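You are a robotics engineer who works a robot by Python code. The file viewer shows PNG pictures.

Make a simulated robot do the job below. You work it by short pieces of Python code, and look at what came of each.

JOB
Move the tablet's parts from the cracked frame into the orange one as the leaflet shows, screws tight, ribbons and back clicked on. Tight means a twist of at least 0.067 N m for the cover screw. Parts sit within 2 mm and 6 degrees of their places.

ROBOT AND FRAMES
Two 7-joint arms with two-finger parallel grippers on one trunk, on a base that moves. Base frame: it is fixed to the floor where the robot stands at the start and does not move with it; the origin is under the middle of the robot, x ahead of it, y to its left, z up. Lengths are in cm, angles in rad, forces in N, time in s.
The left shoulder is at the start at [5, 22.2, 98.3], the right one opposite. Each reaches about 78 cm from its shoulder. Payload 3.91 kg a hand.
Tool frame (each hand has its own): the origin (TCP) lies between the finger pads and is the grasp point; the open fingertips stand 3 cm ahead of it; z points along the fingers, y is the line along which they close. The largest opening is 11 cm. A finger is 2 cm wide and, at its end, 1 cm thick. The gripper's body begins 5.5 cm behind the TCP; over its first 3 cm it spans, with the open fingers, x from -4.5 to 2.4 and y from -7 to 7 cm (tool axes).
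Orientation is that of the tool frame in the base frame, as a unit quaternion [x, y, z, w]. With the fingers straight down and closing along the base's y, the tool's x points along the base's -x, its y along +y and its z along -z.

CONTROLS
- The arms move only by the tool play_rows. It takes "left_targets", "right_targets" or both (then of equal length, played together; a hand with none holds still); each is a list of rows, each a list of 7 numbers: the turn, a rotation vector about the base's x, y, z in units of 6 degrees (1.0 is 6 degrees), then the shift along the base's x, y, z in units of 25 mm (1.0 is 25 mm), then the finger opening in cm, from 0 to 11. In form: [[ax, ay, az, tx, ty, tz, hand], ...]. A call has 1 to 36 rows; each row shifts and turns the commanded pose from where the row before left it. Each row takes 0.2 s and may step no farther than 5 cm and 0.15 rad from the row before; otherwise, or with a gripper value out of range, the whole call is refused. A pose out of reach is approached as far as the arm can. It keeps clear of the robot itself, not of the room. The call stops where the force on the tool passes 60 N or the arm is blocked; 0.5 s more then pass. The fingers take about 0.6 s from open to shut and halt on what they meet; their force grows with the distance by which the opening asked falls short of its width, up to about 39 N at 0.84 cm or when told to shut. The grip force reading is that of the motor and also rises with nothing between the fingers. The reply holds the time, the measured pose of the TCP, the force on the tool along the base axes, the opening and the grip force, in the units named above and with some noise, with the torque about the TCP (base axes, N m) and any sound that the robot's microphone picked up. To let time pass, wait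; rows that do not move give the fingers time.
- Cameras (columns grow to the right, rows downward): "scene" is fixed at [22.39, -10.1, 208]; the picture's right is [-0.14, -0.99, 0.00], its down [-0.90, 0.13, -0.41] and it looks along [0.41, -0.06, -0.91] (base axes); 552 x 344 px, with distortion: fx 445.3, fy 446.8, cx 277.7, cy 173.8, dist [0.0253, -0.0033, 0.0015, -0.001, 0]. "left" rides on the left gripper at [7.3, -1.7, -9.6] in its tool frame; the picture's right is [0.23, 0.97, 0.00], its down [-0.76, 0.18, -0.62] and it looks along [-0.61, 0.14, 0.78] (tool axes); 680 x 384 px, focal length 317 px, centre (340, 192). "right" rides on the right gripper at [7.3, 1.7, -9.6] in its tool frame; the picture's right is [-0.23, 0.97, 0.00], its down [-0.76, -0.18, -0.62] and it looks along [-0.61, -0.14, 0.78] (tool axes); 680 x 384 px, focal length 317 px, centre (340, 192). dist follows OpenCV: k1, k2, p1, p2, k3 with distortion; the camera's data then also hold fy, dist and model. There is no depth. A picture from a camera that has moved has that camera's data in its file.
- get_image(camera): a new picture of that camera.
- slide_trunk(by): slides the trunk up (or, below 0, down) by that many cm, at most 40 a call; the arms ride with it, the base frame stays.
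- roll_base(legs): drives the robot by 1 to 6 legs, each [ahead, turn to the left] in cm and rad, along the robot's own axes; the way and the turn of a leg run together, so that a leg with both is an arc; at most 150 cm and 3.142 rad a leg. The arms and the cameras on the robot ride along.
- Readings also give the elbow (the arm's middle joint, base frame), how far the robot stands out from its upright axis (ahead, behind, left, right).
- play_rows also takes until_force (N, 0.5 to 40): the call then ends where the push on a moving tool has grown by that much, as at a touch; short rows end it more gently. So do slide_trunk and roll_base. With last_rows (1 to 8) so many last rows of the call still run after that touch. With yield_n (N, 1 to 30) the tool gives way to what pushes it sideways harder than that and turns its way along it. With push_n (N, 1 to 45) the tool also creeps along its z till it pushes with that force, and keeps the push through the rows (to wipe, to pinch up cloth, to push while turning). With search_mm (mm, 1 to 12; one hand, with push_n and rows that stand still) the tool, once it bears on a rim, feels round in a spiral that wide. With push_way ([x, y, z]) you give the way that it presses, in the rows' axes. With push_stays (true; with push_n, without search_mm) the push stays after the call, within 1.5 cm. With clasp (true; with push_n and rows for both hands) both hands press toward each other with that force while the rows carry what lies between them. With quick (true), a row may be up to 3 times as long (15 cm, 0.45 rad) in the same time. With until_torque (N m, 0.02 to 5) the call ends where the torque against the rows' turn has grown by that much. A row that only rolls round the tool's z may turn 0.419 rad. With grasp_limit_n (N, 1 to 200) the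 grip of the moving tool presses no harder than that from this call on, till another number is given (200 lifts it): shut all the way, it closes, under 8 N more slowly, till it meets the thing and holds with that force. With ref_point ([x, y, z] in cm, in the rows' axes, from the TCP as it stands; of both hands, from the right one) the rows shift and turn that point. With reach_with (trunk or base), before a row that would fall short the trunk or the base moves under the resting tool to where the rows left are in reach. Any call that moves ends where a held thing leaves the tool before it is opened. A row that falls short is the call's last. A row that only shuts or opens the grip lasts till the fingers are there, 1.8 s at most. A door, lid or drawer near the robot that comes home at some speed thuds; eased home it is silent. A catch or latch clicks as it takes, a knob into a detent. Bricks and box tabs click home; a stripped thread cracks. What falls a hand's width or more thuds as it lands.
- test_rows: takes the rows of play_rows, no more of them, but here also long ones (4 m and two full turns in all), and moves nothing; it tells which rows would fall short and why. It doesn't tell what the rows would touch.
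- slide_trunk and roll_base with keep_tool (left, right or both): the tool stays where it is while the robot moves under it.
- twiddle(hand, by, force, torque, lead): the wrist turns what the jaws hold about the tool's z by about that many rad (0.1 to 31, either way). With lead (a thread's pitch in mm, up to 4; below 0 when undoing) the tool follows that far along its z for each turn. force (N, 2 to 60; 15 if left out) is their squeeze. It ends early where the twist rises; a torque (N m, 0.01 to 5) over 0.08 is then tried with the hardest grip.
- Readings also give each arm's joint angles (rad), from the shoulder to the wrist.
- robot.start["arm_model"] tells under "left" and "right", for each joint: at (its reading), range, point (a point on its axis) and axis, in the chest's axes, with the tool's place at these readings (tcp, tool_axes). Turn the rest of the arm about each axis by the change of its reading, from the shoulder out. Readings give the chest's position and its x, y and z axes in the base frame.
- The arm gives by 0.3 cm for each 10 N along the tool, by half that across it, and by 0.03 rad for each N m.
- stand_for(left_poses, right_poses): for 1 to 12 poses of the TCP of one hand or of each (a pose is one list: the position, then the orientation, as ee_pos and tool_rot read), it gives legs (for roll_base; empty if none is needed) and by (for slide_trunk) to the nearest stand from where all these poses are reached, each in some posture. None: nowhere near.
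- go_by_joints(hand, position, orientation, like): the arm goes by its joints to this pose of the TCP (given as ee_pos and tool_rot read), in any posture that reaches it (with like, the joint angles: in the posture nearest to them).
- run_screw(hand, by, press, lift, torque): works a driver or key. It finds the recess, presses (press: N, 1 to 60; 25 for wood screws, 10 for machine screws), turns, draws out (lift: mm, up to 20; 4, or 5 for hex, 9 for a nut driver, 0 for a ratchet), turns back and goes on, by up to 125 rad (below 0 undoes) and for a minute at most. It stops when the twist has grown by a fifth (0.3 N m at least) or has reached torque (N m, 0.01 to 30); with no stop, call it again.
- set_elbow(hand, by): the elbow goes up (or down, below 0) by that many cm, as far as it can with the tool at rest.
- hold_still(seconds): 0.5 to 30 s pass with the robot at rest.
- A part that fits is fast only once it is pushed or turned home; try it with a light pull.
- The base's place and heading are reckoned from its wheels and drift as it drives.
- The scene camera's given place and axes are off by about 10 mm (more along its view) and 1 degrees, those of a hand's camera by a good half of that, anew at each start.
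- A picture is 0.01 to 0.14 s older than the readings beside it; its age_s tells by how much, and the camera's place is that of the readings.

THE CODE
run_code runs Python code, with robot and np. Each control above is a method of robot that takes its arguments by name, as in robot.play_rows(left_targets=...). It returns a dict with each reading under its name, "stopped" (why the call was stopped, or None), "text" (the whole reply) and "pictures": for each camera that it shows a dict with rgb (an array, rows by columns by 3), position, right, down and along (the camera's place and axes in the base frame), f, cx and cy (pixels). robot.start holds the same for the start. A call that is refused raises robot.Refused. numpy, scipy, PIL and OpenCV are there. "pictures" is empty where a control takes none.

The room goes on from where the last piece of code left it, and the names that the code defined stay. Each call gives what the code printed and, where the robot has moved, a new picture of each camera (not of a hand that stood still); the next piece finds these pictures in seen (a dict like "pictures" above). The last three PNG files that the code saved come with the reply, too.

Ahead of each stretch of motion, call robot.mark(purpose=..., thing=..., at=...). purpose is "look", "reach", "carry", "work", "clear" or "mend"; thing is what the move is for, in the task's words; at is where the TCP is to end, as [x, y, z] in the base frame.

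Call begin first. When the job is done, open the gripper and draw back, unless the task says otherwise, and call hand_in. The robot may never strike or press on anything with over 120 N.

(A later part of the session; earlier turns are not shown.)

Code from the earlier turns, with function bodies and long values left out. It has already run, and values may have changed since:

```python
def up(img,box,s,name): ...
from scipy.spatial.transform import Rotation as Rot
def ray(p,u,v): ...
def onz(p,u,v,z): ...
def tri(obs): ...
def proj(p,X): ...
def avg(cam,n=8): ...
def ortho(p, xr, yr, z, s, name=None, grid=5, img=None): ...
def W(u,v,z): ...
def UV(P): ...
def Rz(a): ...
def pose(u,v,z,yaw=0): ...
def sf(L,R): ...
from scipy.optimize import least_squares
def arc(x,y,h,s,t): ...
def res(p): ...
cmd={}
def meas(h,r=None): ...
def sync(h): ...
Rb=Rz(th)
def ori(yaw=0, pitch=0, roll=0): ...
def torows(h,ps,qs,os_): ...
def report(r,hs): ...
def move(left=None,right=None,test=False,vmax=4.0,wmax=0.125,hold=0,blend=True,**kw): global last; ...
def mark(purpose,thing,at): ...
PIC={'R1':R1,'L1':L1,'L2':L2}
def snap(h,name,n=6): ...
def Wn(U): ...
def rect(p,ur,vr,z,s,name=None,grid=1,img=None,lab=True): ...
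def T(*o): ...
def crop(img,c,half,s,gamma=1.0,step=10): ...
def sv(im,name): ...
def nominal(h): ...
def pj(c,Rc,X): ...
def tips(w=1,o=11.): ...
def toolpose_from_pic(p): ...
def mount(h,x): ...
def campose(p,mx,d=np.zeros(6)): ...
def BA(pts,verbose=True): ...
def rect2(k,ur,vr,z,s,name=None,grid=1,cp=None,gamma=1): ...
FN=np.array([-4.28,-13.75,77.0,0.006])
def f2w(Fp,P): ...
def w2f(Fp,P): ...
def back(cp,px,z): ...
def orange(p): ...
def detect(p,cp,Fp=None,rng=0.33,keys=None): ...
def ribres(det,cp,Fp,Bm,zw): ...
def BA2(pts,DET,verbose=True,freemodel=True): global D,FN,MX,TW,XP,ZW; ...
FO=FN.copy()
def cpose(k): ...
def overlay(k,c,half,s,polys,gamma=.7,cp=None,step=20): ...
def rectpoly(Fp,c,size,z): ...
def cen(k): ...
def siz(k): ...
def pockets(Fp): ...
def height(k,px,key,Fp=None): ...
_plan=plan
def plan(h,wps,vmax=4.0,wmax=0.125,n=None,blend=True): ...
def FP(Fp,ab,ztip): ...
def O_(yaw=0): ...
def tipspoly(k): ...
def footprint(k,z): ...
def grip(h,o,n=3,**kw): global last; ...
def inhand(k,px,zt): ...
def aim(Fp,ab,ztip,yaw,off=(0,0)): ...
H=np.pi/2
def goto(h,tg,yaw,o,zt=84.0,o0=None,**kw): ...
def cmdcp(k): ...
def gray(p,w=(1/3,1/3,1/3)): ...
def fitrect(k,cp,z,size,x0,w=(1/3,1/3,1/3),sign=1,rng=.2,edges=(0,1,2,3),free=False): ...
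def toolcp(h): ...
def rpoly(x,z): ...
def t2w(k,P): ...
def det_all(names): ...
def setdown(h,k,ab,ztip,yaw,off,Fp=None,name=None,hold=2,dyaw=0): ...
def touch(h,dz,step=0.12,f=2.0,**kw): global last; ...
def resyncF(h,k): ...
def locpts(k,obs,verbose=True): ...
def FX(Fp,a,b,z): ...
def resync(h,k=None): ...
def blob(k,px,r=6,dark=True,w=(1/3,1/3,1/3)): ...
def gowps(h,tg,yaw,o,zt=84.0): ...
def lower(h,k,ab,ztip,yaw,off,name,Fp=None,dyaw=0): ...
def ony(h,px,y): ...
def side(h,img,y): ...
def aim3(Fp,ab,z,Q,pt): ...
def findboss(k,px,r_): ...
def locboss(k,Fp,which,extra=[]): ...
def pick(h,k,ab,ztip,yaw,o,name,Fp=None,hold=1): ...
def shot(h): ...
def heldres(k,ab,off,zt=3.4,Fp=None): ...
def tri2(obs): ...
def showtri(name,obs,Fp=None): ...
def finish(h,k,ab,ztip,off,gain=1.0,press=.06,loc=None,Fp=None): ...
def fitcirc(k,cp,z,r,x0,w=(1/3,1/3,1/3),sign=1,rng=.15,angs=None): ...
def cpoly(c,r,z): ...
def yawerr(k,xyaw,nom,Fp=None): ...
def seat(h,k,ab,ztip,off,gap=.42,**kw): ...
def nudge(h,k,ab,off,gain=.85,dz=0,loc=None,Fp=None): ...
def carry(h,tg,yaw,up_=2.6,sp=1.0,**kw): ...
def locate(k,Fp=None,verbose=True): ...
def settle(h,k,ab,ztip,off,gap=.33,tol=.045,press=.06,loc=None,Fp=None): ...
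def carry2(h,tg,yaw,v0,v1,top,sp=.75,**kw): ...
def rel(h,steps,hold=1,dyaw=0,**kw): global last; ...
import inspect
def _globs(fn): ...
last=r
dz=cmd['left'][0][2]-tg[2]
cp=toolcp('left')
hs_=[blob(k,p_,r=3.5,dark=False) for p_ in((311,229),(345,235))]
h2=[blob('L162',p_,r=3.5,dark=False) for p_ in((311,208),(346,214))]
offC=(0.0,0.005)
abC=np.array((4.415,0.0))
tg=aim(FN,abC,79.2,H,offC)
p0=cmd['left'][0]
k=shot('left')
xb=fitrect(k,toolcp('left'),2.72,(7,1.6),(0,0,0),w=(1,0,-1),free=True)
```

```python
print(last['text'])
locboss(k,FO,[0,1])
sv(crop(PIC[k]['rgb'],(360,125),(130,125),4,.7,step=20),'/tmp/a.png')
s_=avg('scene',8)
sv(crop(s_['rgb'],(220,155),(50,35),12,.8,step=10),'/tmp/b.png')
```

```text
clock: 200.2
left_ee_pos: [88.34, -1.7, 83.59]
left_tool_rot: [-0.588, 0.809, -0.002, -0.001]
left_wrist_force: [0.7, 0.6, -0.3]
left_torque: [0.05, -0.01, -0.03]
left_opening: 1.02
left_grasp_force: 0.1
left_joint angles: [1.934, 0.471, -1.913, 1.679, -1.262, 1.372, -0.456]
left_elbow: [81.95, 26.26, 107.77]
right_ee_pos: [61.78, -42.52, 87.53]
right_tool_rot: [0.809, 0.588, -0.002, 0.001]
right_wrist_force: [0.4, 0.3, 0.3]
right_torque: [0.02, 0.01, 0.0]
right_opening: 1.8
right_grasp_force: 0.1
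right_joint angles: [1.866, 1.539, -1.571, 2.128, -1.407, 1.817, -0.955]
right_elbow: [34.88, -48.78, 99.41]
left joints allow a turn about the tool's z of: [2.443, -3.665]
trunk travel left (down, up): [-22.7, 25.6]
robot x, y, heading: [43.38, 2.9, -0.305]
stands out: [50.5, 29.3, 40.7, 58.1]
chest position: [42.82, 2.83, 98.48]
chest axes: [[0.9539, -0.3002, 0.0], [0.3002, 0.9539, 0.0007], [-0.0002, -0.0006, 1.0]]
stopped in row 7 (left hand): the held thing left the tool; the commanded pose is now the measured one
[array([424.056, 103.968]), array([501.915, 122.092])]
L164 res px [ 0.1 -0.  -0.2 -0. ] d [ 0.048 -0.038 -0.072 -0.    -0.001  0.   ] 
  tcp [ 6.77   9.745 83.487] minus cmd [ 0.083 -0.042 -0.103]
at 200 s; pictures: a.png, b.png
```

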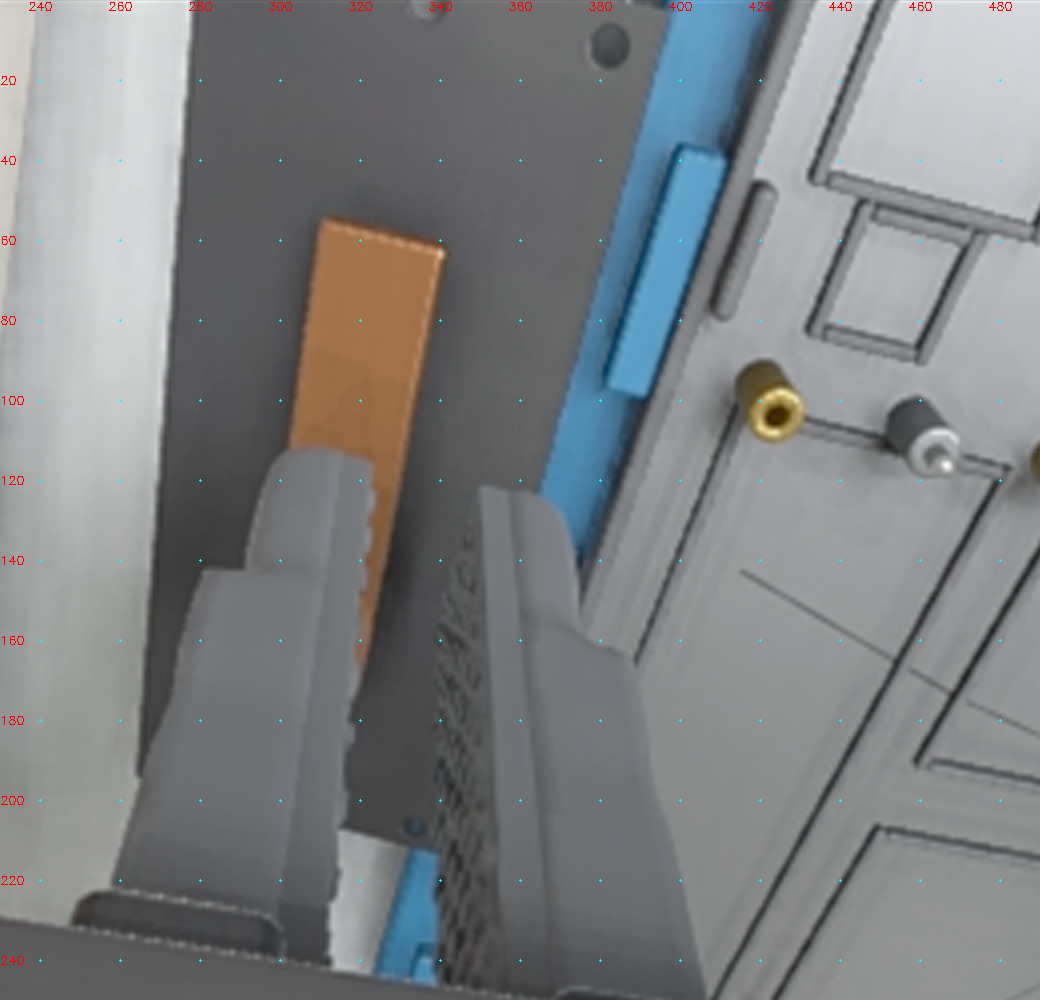

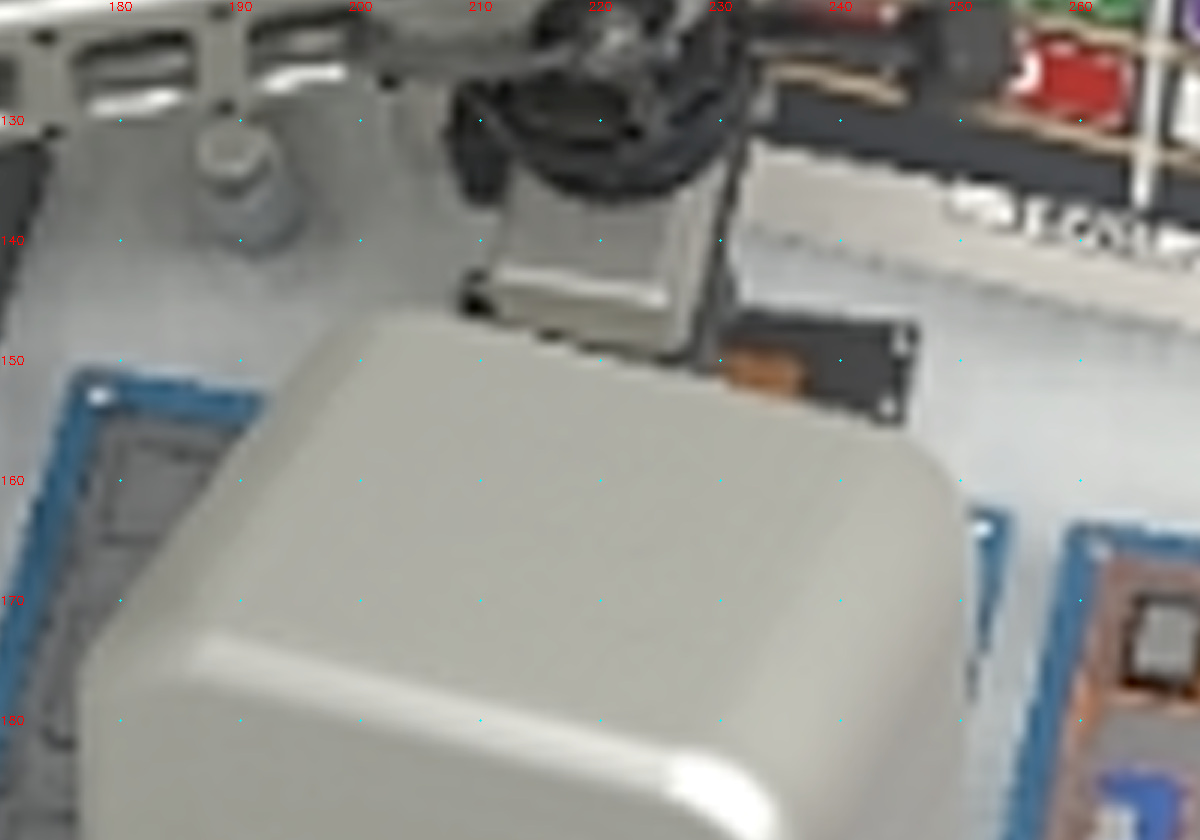

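```python
def coverfit(k,pts,lines,x0,hbar=.35):
    cp=cpose(k)
    def Tm(x,P): return x[:3]+Rot.from_rotvec(x[3:6]).apply(P)
    def rs(x):
        o=[]
        for P,px in pts: o+=list(pj(*cp,Tm(x,np.array(P,float)))[0]-px)
        for A0,A1,pxs in lines:
            a,b=pj(*cp,Tm(x,np.array([A0,A1],float)));d=(b-a)/np.linalg.norm(b-a)
            for px in pxs: e=np.array(px)-a;o.append(d[0]*e[1]-d[1]*e[0])
        return np.array(o)
    s_=least_squares(rs,x0);print(s_.x,s_.fun.round(1),np.sqrt(np.diag(np.linalg.inv(s_.jac.T@s_.jac)))*.5);return s_.x,Tm
hb=.35
pts=[((-2.155,-6,0),(382.3,11.5)),((0,-6,0),(336.5,.3)),((-2.155,6,0),(333.7,206.6)),((.8,-3.5,hb),(310.7,55.8)),((-.8,-3.5,hb),(341.2,62.8))]
lines=[((2.7,-6.5,0),(2.7,6.5,0),[(277.5,2),(265,193)]),((-2.7,-6.5,0),(-2.7,6.5,0),[(396.5,3),(365,122)]),((-2.7,6.5,0),(2.7,6.5,0),[(316,207.5),(338,212.5)]),((-.8,-3.5,hb),(-.8,3.5,hb),[(320.5,168)]),((.8,-3.5,hb),(.8,3.5,hb),[(302.3,111)])]
xc,Tm=coverfit(k,pts,lines,[7.5,11,76.3,0,.15,0])
cor=Tm(xc,np.array([[-2.7,-6.5,0],[2.7,-6.5,0],[2.7,6.5,0],[-2.7,6.5,0]]));print(cor)
bar=Tm(xc,np.array([[-.8,-3.5,hb],[.8,-3.5,hb],[.8,3.5,hb],[-.8,3.5,hb]]))
sv(overlay(k,(360,125),(130,125),4,[(cor,(0,255,0)),(bar,(0,255,255))]),'/tmp/a.png')
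# close look at the fingertip shape and the bar's height
sv(np.hstack([crop(PIC['L163']['rgb'],(335,100),(60,60),7,.6),crop(PIC['L162']['rgb'],(335,100),(60,60),7,.6)]),'/tmp/b.png')
```

```text
[ 7.471 11.035 76.299 -0.009  0.126  0.028] [-0.2  0.5 -0.2  0.3  0.2 -0.4 -0.6 -0.9  0.3 -0.2 -0.1 -0.2  0.4 -0.2  0.1  0.3  0.5  0.3] [0.01  0.018 0.048 0.007 0.018 0.002]
[[ 4.981  4.463 76.686]
 [10.336  4.612 76.008]
 [ 9.961 17.607 75.912]
 [ 4.606 17.457 76.59 ]]
at 200 s; pictures: a.png, b.png
```

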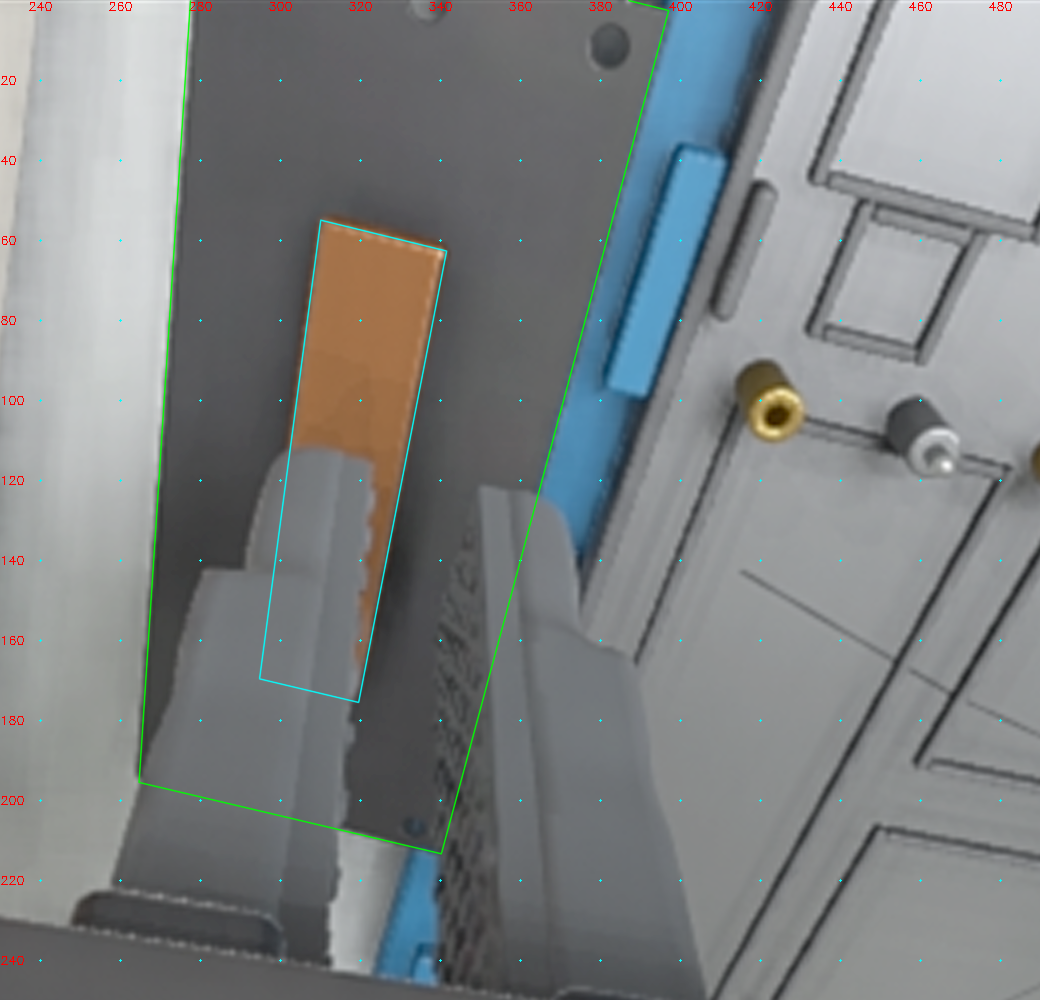

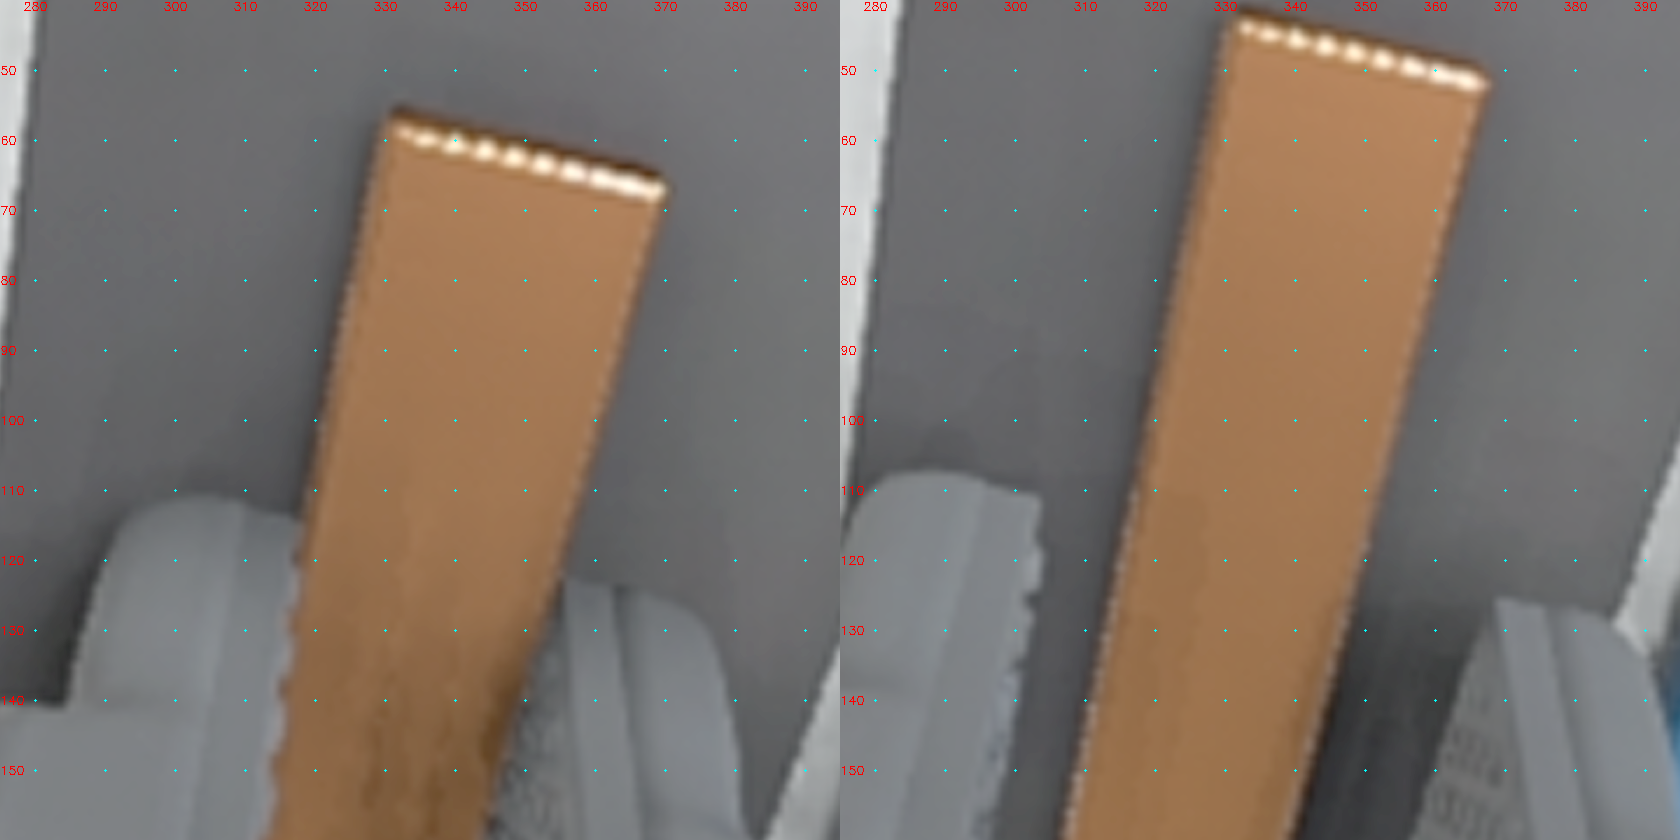

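```python
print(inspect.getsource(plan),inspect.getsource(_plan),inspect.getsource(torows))
keep=cmd['left'];cmd['left']=(p0,O_(H))
S_=plan('left',[(p0+[0,0,1.4],None,None,.9),(W(7.6,12.5,83.2),None,None,1.8),(W(1.0,-10.7,83.6),O_(H),None,3.0),(tg+[0,0,.7],None,None,1.5),(tg,None,None,.7)])
for p_,r_ in zip(S_[0],torows('left',*S_)): print(UV(p_).round(2),np.round(r_,3),repr(r_[6]))
cmd['left']=keep
for kk in('L13','L14','L15','L163'): fitrect(kk,toolcp('left'),2.85,(7,1.6),(0,0,0),w=(1,0,-1),free=True)
```

```text
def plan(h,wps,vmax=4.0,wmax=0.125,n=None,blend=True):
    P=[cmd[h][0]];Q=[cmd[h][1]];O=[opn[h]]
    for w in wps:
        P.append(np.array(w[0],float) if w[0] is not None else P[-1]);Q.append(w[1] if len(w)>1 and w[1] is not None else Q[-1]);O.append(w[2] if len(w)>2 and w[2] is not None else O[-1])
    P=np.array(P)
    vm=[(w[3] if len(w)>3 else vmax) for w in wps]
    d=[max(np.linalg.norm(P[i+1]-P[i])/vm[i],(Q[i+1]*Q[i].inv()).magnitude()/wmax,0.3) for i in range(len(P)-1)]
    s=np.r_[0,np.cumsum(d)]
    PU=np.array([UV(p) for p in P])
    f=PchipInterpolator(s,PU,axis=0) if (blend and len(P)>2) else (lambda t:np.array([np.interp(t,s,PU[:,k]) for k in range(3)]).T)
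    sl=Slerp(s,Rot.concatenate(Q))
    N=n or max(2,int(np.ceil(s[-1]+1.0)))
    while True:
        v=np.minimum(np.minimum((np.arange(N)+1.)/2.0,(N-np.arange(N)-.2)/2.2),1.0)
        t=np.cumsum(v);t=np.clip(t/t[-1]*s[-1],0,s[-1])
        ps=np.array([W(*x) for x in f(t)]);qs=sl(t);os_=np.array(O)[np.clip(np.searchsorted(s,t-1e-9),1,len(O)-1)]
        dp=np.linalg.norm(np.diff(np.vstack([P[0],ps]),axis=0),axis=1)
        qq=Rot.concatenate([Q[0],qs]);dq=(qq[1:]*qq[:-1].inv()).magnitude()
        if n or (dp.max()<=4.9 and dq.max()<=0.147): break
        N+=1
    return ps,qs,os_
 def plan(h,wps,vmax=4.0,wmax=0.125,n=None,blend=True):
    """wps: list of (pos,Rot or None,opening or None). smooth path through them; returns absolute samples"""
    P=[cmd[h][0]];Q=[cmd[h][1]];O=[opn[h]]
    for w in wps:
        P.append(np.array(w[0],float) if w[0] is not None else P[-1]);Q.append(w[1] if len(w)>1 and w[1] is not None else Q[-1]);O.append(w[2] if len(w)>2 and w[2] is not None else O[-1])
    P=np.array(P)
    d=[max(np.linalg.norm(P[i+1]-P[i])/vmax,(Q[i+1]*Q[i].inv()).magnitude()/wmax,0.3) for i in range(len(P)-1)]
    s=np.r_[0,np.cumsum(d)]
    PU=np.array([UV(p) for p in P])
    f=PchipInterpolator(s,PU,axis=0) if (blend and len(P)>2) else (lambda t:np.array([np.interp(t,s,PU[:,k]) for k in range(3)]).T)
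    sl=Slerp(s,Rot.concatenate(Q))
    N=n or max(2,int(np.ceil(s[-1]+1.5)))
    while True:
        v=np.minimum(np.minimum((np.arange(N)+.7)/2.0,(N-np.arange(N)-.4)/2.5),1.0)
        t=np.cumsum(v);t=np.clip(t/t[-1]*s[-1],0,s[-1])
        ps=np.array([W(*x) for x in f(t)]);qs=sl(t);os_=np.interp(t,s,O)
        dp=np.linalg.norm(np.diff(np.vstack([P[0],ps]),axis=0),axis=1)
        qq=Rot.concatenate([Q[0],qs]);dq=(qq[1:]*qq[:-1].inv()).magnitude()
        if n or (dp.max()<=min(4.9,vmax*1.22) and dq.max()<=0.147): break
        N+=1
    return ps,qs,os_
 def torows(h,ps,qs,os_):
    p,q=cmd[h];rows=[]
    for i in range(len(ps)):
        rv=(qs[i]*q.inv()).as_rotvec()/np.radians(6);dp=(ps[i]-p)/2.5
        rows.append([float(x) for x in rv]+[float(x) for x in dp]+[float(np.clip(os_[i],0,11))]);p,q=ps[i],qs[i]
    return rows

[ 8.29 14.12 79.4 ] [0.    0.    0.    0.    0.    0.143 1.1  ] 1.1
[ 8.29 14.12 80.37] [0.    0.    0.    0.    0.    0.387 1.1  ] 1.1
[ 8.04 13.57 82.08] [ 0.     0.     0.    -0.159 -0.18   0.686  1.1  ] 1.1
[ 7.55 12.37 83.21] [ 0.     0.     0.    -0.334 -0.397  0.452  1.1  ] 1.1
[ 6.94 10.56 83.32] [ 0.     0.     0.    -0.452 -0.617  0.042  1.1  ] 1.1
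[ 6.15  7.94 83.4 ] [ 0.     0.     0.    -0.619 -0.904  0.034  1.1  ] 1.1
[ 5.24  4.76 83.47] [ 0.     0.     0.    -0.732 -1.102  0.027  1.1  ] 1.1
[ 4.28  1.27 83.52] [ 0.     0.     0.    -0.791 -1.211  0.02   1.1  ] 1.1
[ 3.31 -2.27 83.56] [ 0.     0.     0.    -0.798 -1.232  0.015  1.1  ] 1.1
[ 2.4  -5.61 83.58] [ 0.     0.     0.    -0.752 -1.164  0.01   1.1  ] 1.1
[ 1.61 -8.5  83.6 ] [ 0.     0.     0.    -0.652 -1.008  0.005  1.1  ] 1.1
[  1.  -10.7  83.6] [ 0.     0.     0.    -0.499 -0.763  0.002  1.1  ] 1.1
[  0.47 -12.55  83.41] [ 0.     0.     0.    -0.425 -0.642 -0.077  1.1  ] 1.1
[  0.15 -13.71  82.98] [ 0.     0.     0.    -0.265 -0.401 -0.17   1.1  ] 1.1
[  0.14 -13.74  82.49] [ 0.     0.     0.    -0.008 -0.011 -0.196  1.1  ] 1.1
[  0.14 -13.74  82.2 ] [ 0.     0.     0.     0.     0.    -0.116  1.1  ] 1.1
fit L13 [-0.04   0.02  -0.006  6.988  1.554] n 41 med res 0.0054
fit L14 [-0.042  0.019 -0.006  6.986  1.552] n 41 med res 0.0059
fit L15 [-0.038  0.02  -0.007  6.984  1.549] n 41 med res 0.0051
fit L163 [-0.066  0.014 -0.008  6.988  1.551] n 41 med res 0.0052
at 200 s; pictures: none, as the robot has not moved
```

```python
resync('left',k)
Rc_=Rot.from_rotvec([-.004,.126,.028]);QC=Rb*Rc_*Rb.inv()*O_(H)
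tgC=W(*xc[:3])-QC.apply([-.08,.015,3.2]);print(UV(tgC))
mark('mend','cover',tgC)
nrm=-QC.apply([0,0,1.])
move(left=[(tgC+nrm*2.2,QC,2.7,1.3),(tgC+nrm*1.1,None,2.7,.8)],hold=1)
k=shot('left');locboss(k,FO,[0,1])
cor=Tm(xc,np.array([[-2.7,-6.5,0],[2.7,-6.5,0],[2.7,6.5,0],[-2.7,6.5,0]]))
sv(overlay(k,(360,125),(130,125),4,[(cor,(0,255,0)),(bar,(0,255,255))]),'/tmp/a.png')
for zt in(3.85,3.95,4.05): fitrect(k,toolcp('left'),zt,(7,1.55),(-.08,0,0),w=(1,0,-1),free=True,rng=.3)
```

```text
[ 7.89  10.974 79.472]
t=201.5 stop=None
 left uvz=[ 7.851 10.945 80.65 ] err=[-0.176 -0.035  0.087] rerr=[-0.004 -0.001 -0.   ] F=[ 0.4 -0.8 -0.2] T=[ 0.01 -0.01 -0.02] op=2.72 g=0.1 j=[ 1.84  0.45 -1.92  1.53 -1.2   1.42 -0.56]
  >> left joints allow a turn about the tool's z of: [2.443, -3.84]
[array([463.712, 109.049]), array([543.093, 125.922])]
L165 res px [-0.2 -0.3  0.1  0.2] d [ 0.14  -0.086 -0.091  0.    -0.     0.   ] 
  tcp [ 8.014 10.845 80.55 ] minus cmd [-0.013 -0.135 -0.013]
fit L165 [-0.172 -0.031 -0.004  6.959  1.588] n 48 med res 0.0031
fit L165 [-0.224 -0.022 -0.004  7.011  1.6  ] n 48 med res 0.0031
fit L165 [-0.275 -0.013 -0.004  7.063  1.612] n 48 med res 0.0031
at 202 s; pictures: scene, left, a.png
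```

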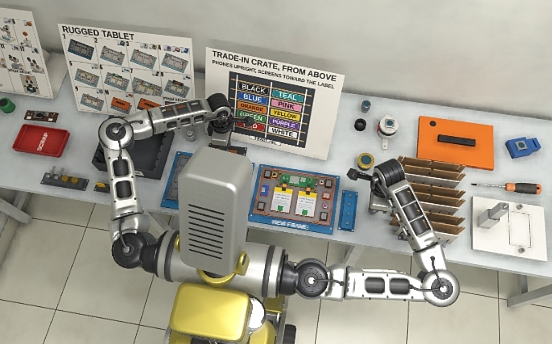

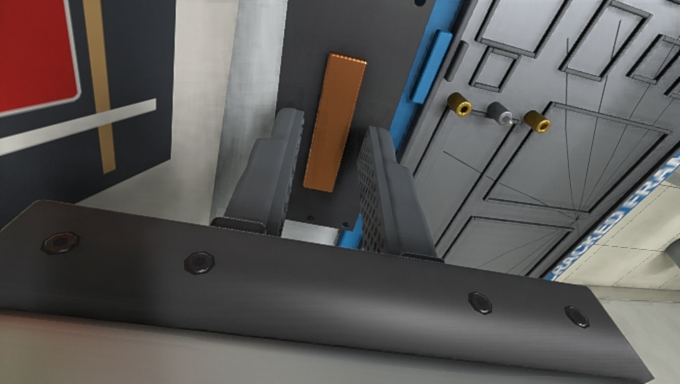

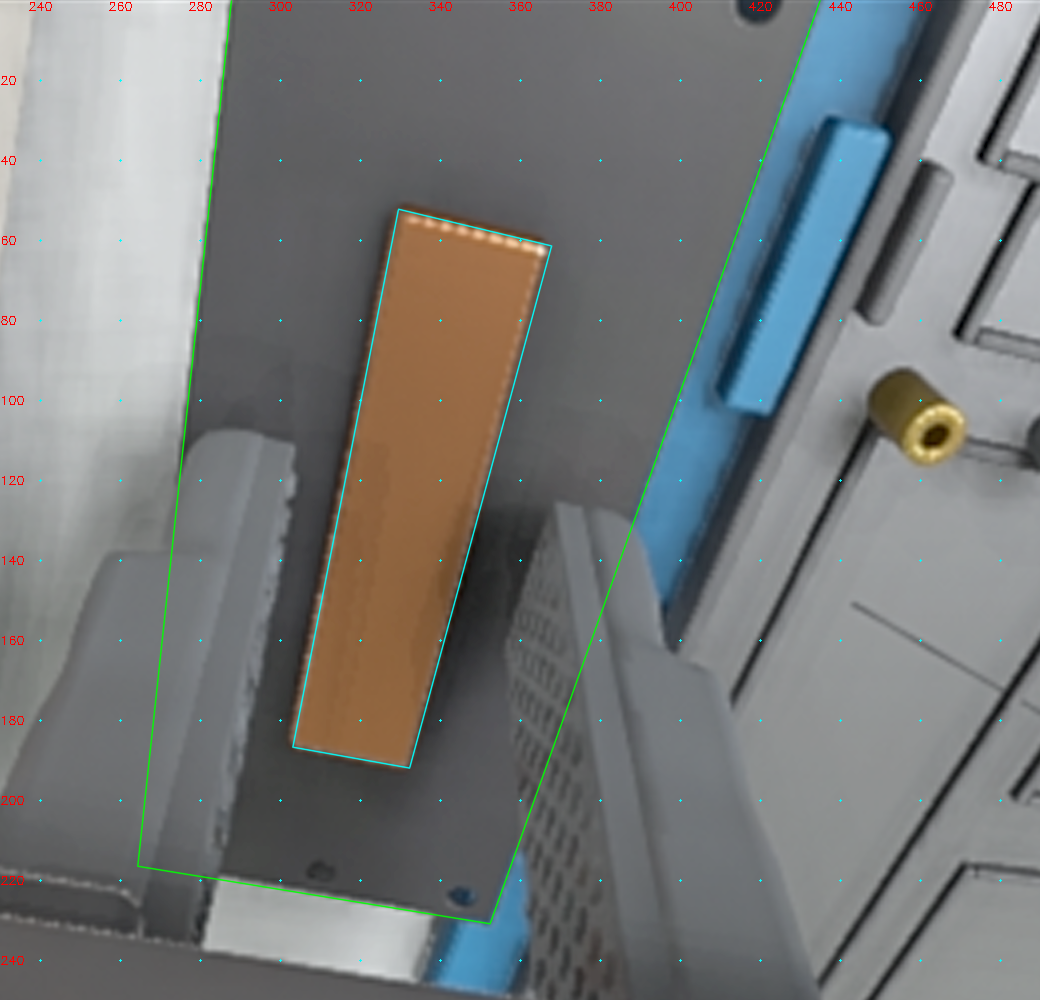

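```python
resync('left',k)
p0=cmd['left'][0];tg=p0+QC.apply([-.08,-.02,1.13])
move(left=[(p0+QC.apply([-.08,-.02,.5]),None,None,.5),(tg,None,None,.35)],hold=1)
grip('left',.85)
k=shot('left');locboss(k,FO,[0,1])
xb=fitrect(k,toolcp('left'),2.85,(7,1.55),(-.08,0,0),w=(1,0,-1),free=True)
```

```text
t=202.6 stop=None
 left uvz=[ 7.915 11.207 79.55 ] err=[0.025 0.287 0.124] rerr=[-0.001 -0.001 -0.   ] F=[ 0.1 -0.1  2.9] T=[ 0.02  0.11 -0.02] op=2.70 g=0.2 j=[ 1.82  0.45 -1.93  1.54 -1.22  1.4  -0.56]
  >> left joints allow a turn about the tool's z of: [2.443, -3.84]
t=203.6 stop=None
 left uvz=[ 8.111 11.217 79.58 ] err=[0.221 0.297 0.154] rerr=[ 0.003 -0.009 -0.006] F=[6.  0.4 2.3] T=[ 0.1  -0.17 -0.28] op=1.50 g=26.8 j=[ 1.82  0.45 -1.93  1.53 -1.23  1.4  -0.56]
  >> left joints allow a turn about the tool's z of: [2.443, -3.84]
[array([481.771, 117.257]), array([566.991, 133.934])]
L166 res px [ 0.1 -0.6 -0.2  0.5] d [ 0.059 -0.104 -0.103  0.     0.    -0.001] 
  tcp [ 8.171 11.026 79.434] minus cmd [0.28  0.107 0.008]
fit L166 [-0.073  0.016  0.008  7.037  1.541] n 40 med res 0.0037
at 204 s; pictures: scene, left
```

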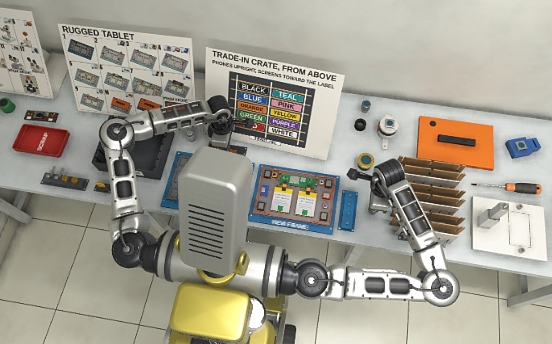

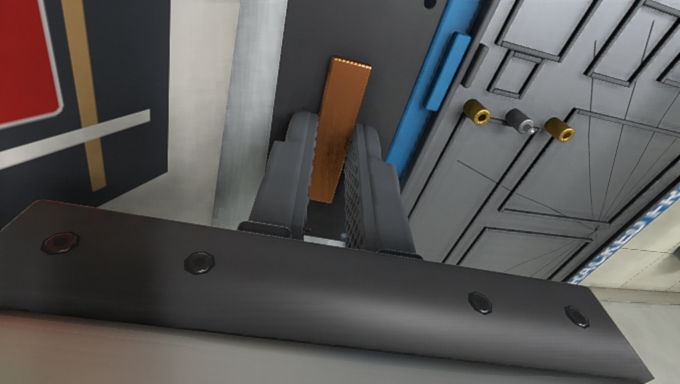

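```python
sv(np.hstack([crop(PIC['L163']['rgb'],(360,125),(100,125),4,.6,step=20),crop(PIC['L166']['rgb'],(360,125),(100,125),4,.6,step=20)]),'/tmp/a.png')
sv(np.hstack([crop(PIC['L163']['rgb'],(330,215),(40,35),9,.5),crop(PIC['L166']['rgb'],(330,215),(40,35),9,.5)]),'/tmp/b.png')
```

```text
at 204 s; pictures: a.png, b.png
```

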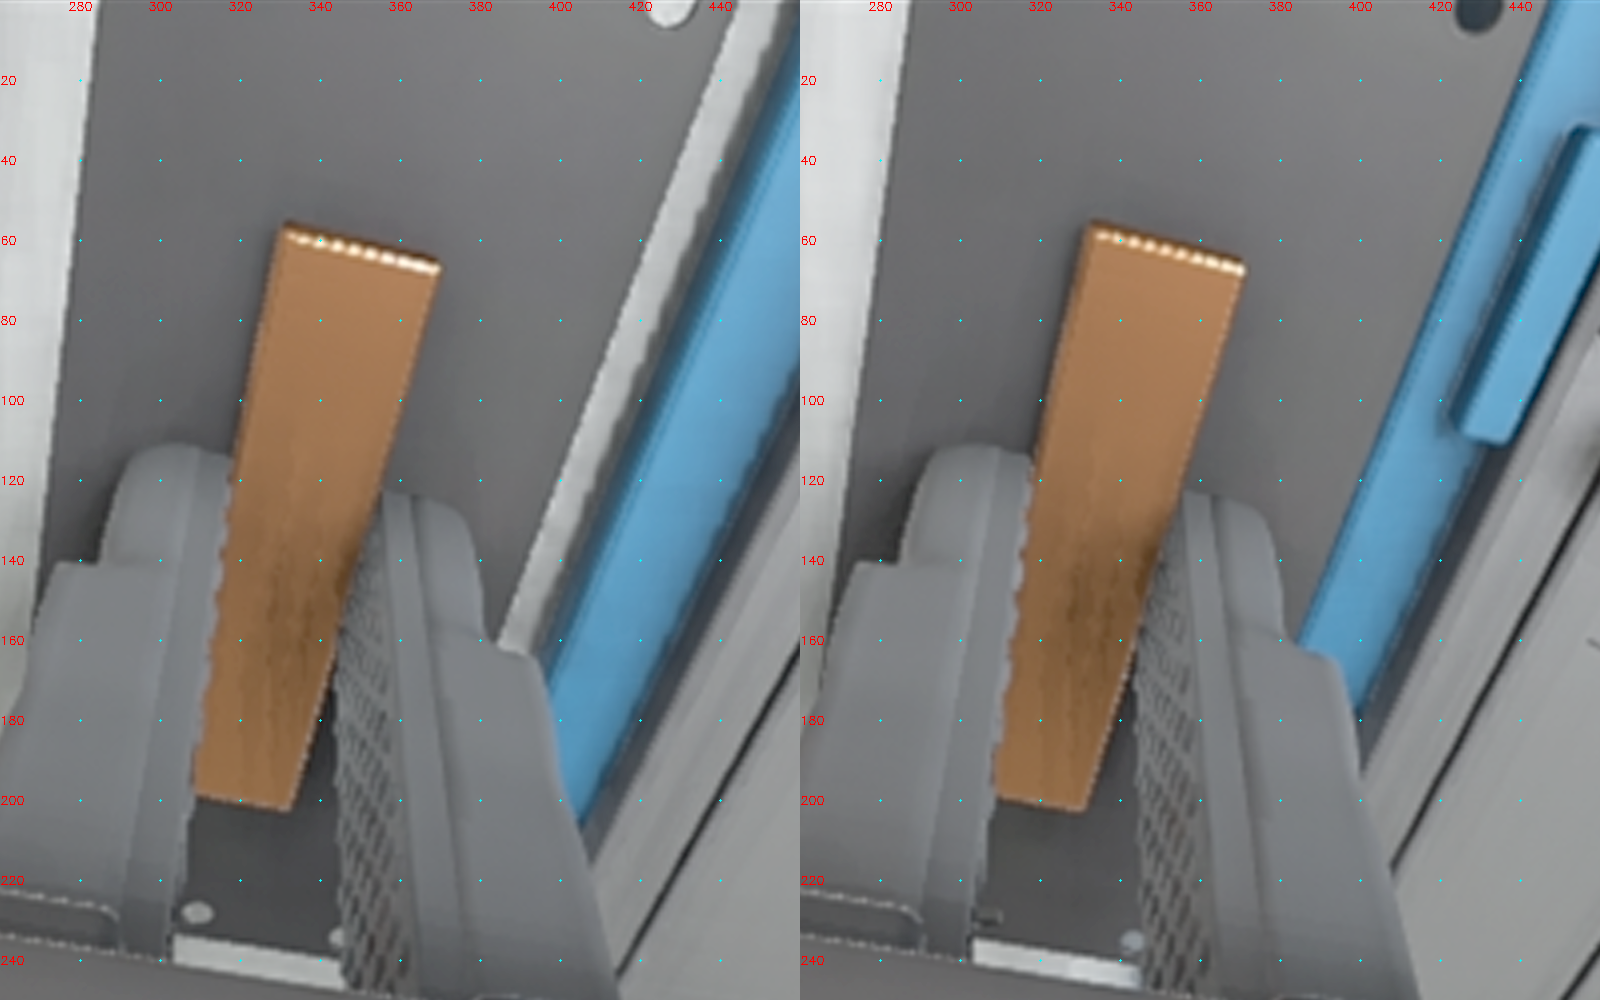

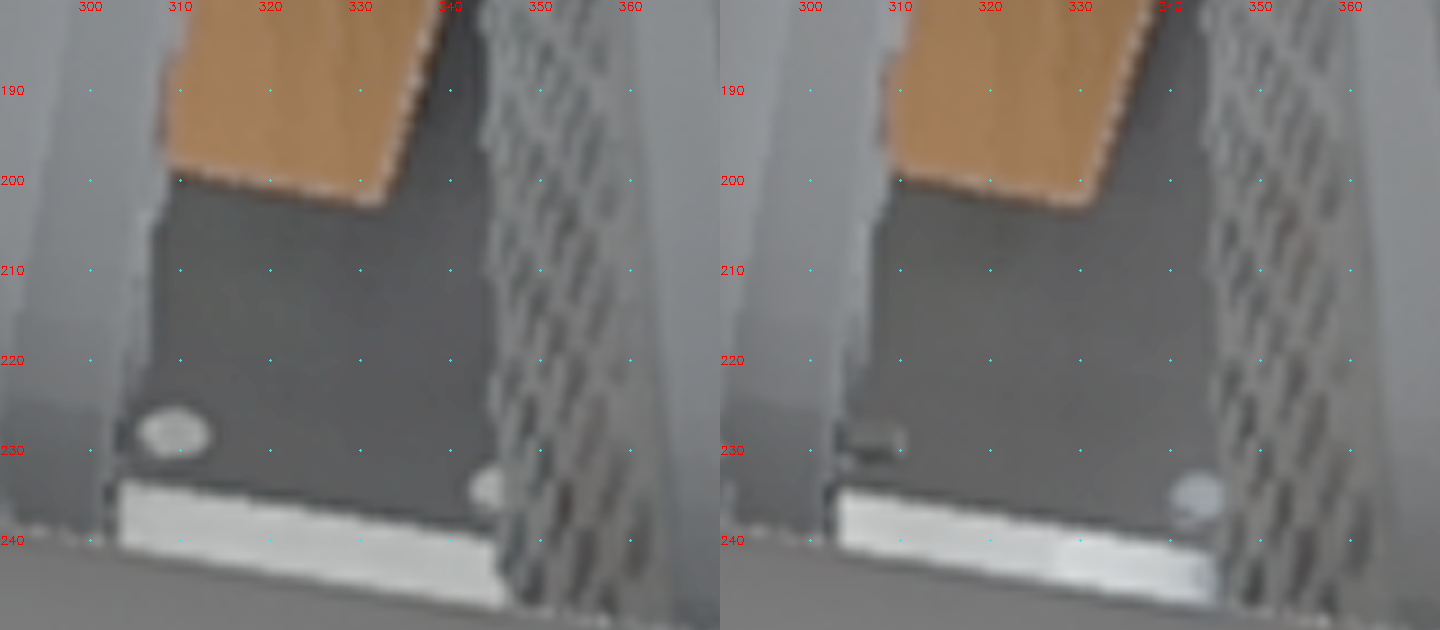

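```python
sync('left');cmd['left']=(W(8.1,11.0,79.434),QC)
mark('carry','cover',aim(FN,abC,78.2,H,offC))
p0=cmd['left'][0]
move(left=[(p0+Rb.apply([.25,0,.8]),None,None,.6),(W(8.1,10.6,82.4),O_(H),None,1.0)],hold=1)
k=shot('left');locboss(k,FO,[0,1])
xb=fitrect(k,toolcp('left'),2.85,(7,1.55),(-.08,0,0),w=(1,0,-1),free=True)
```

```text
t=205.1 stop=None
 left uvz=[ 7.848 10.724 82.46 ] err=[-0.252  0.124  0.06 ] rerr=[0.003 0.    0.002] F=[ 0.7  0.2 -1. ] T=[-0.02  0.   -0.02] op=1.49 g=26.2 j=[ 1.9   0.48 -1.92  1.64 -1.29  1.37 -0.49]
  >> left joints allow a turn about the tool's z of: [2.443, -3.84]
[array([460.005, 100.6  ]), array([542.864, 120.337])]
L167 res px [ 0.2 -0.2 -0.2  0.1] d [-0.002 -0.084 -0.078 -0.    -0.    -0.   ] 
  tcp [ 7.916 10.644 82.386] minus cmd [-0.184  0.044 -0.014]
fit L167 [-0.058  0.027 -0.005  7.047  1.526] n 42 med res 0.0075
at 205 s; pictures: scene, left
```

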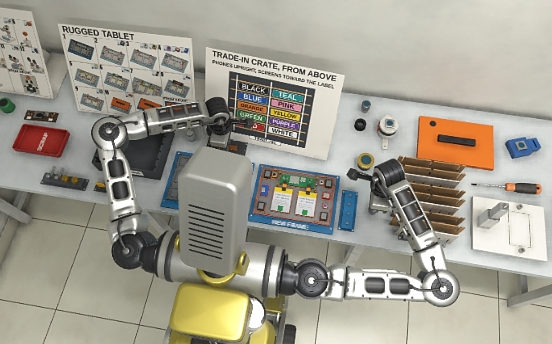

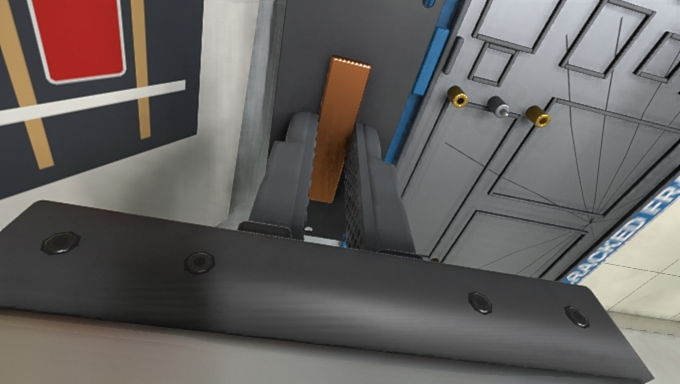

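```python
resync('left',k)
offC=(-.07,.02)
tg=aim(FN,abC,79.15,H,offC)
move(left=[(W(6.5,1,82.7),None,None,2.2),(tg+Rb.apply([.3,1.0,.5]),None,None,2.2),(tg,None,None,.7)],hold=1)
k=shot('left');locate(k)
xb=fitrect(k,toolcp('left'),2.85,(7,1.55),(-.08,0,0),w=(1,0,-1),free=True)
print(heldres(k,abC,offC,zt=3.2),yawerr(k,xb[2],0))
```

```text
t=208.2 stop=None
 left uvz=[  0.127 -13.759  82.25 ] err=[-0.024  0.052  0.1  ] rerr=[0.003 0.    0.002] F=[-1.3  1.  -1. ] T=[-0.02  0.02 -0.03] op=1.47 g=26.5 j=[ 1.87 -0.23 -1.82  1.27 -1.19  1.37 -0.14]
  >> left joints allow a turn about the tool's z of: [2.793, -2.967]
L168 n 85 rms 0.0043 d [-0.033 -0.111 -0.041  0.    -0.     0.002] sd [0.014 0.011 0.02 ] 
  tcp [  0.105 -13.849  82.17 ] minus cmd [-0.046 -0.038  0.02 ] rot [ 0.004 -0.001  0.006]
fit L168 [-0.122  0.024 -0.004  6.9    1.516] n 39 med res 0.0043
(array([-0.044, -0.026]), np.float64(79.17019031495832)) 0.009518777230717257
at 208 s; pictures: scene, left
```

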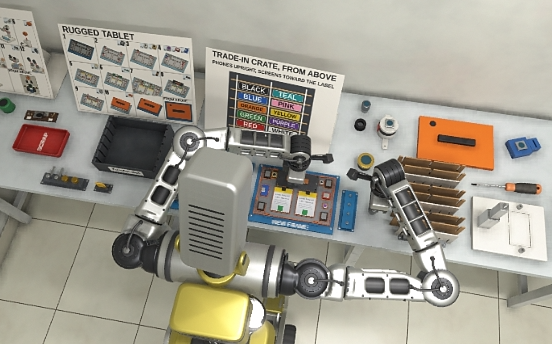

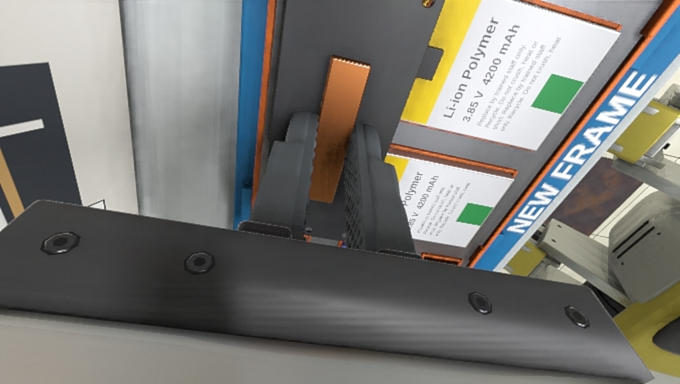

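```python
sv(np.hstack([crop(PIC['L167']['rgb'],(360,125),(100,125),4,.6,step=20),crop(PIC['L168']['rgb'],(360,125),(100,125),4,.6,step=20)]),'/tmp/a.png')
sv(np.vstack([np.hstack([crop(PIC[kk]['rgb'],(330,215),(40,30),9,.5) for kk in('L167','L168')]),np.hstack([crop(PIC[kk]['rgb'],(420,25),(40,25),9,.5) for kk in('L167','L168')])]),'/tmp/b.png')
```

```text
at 208 s; pictures: a.png, b.png
```

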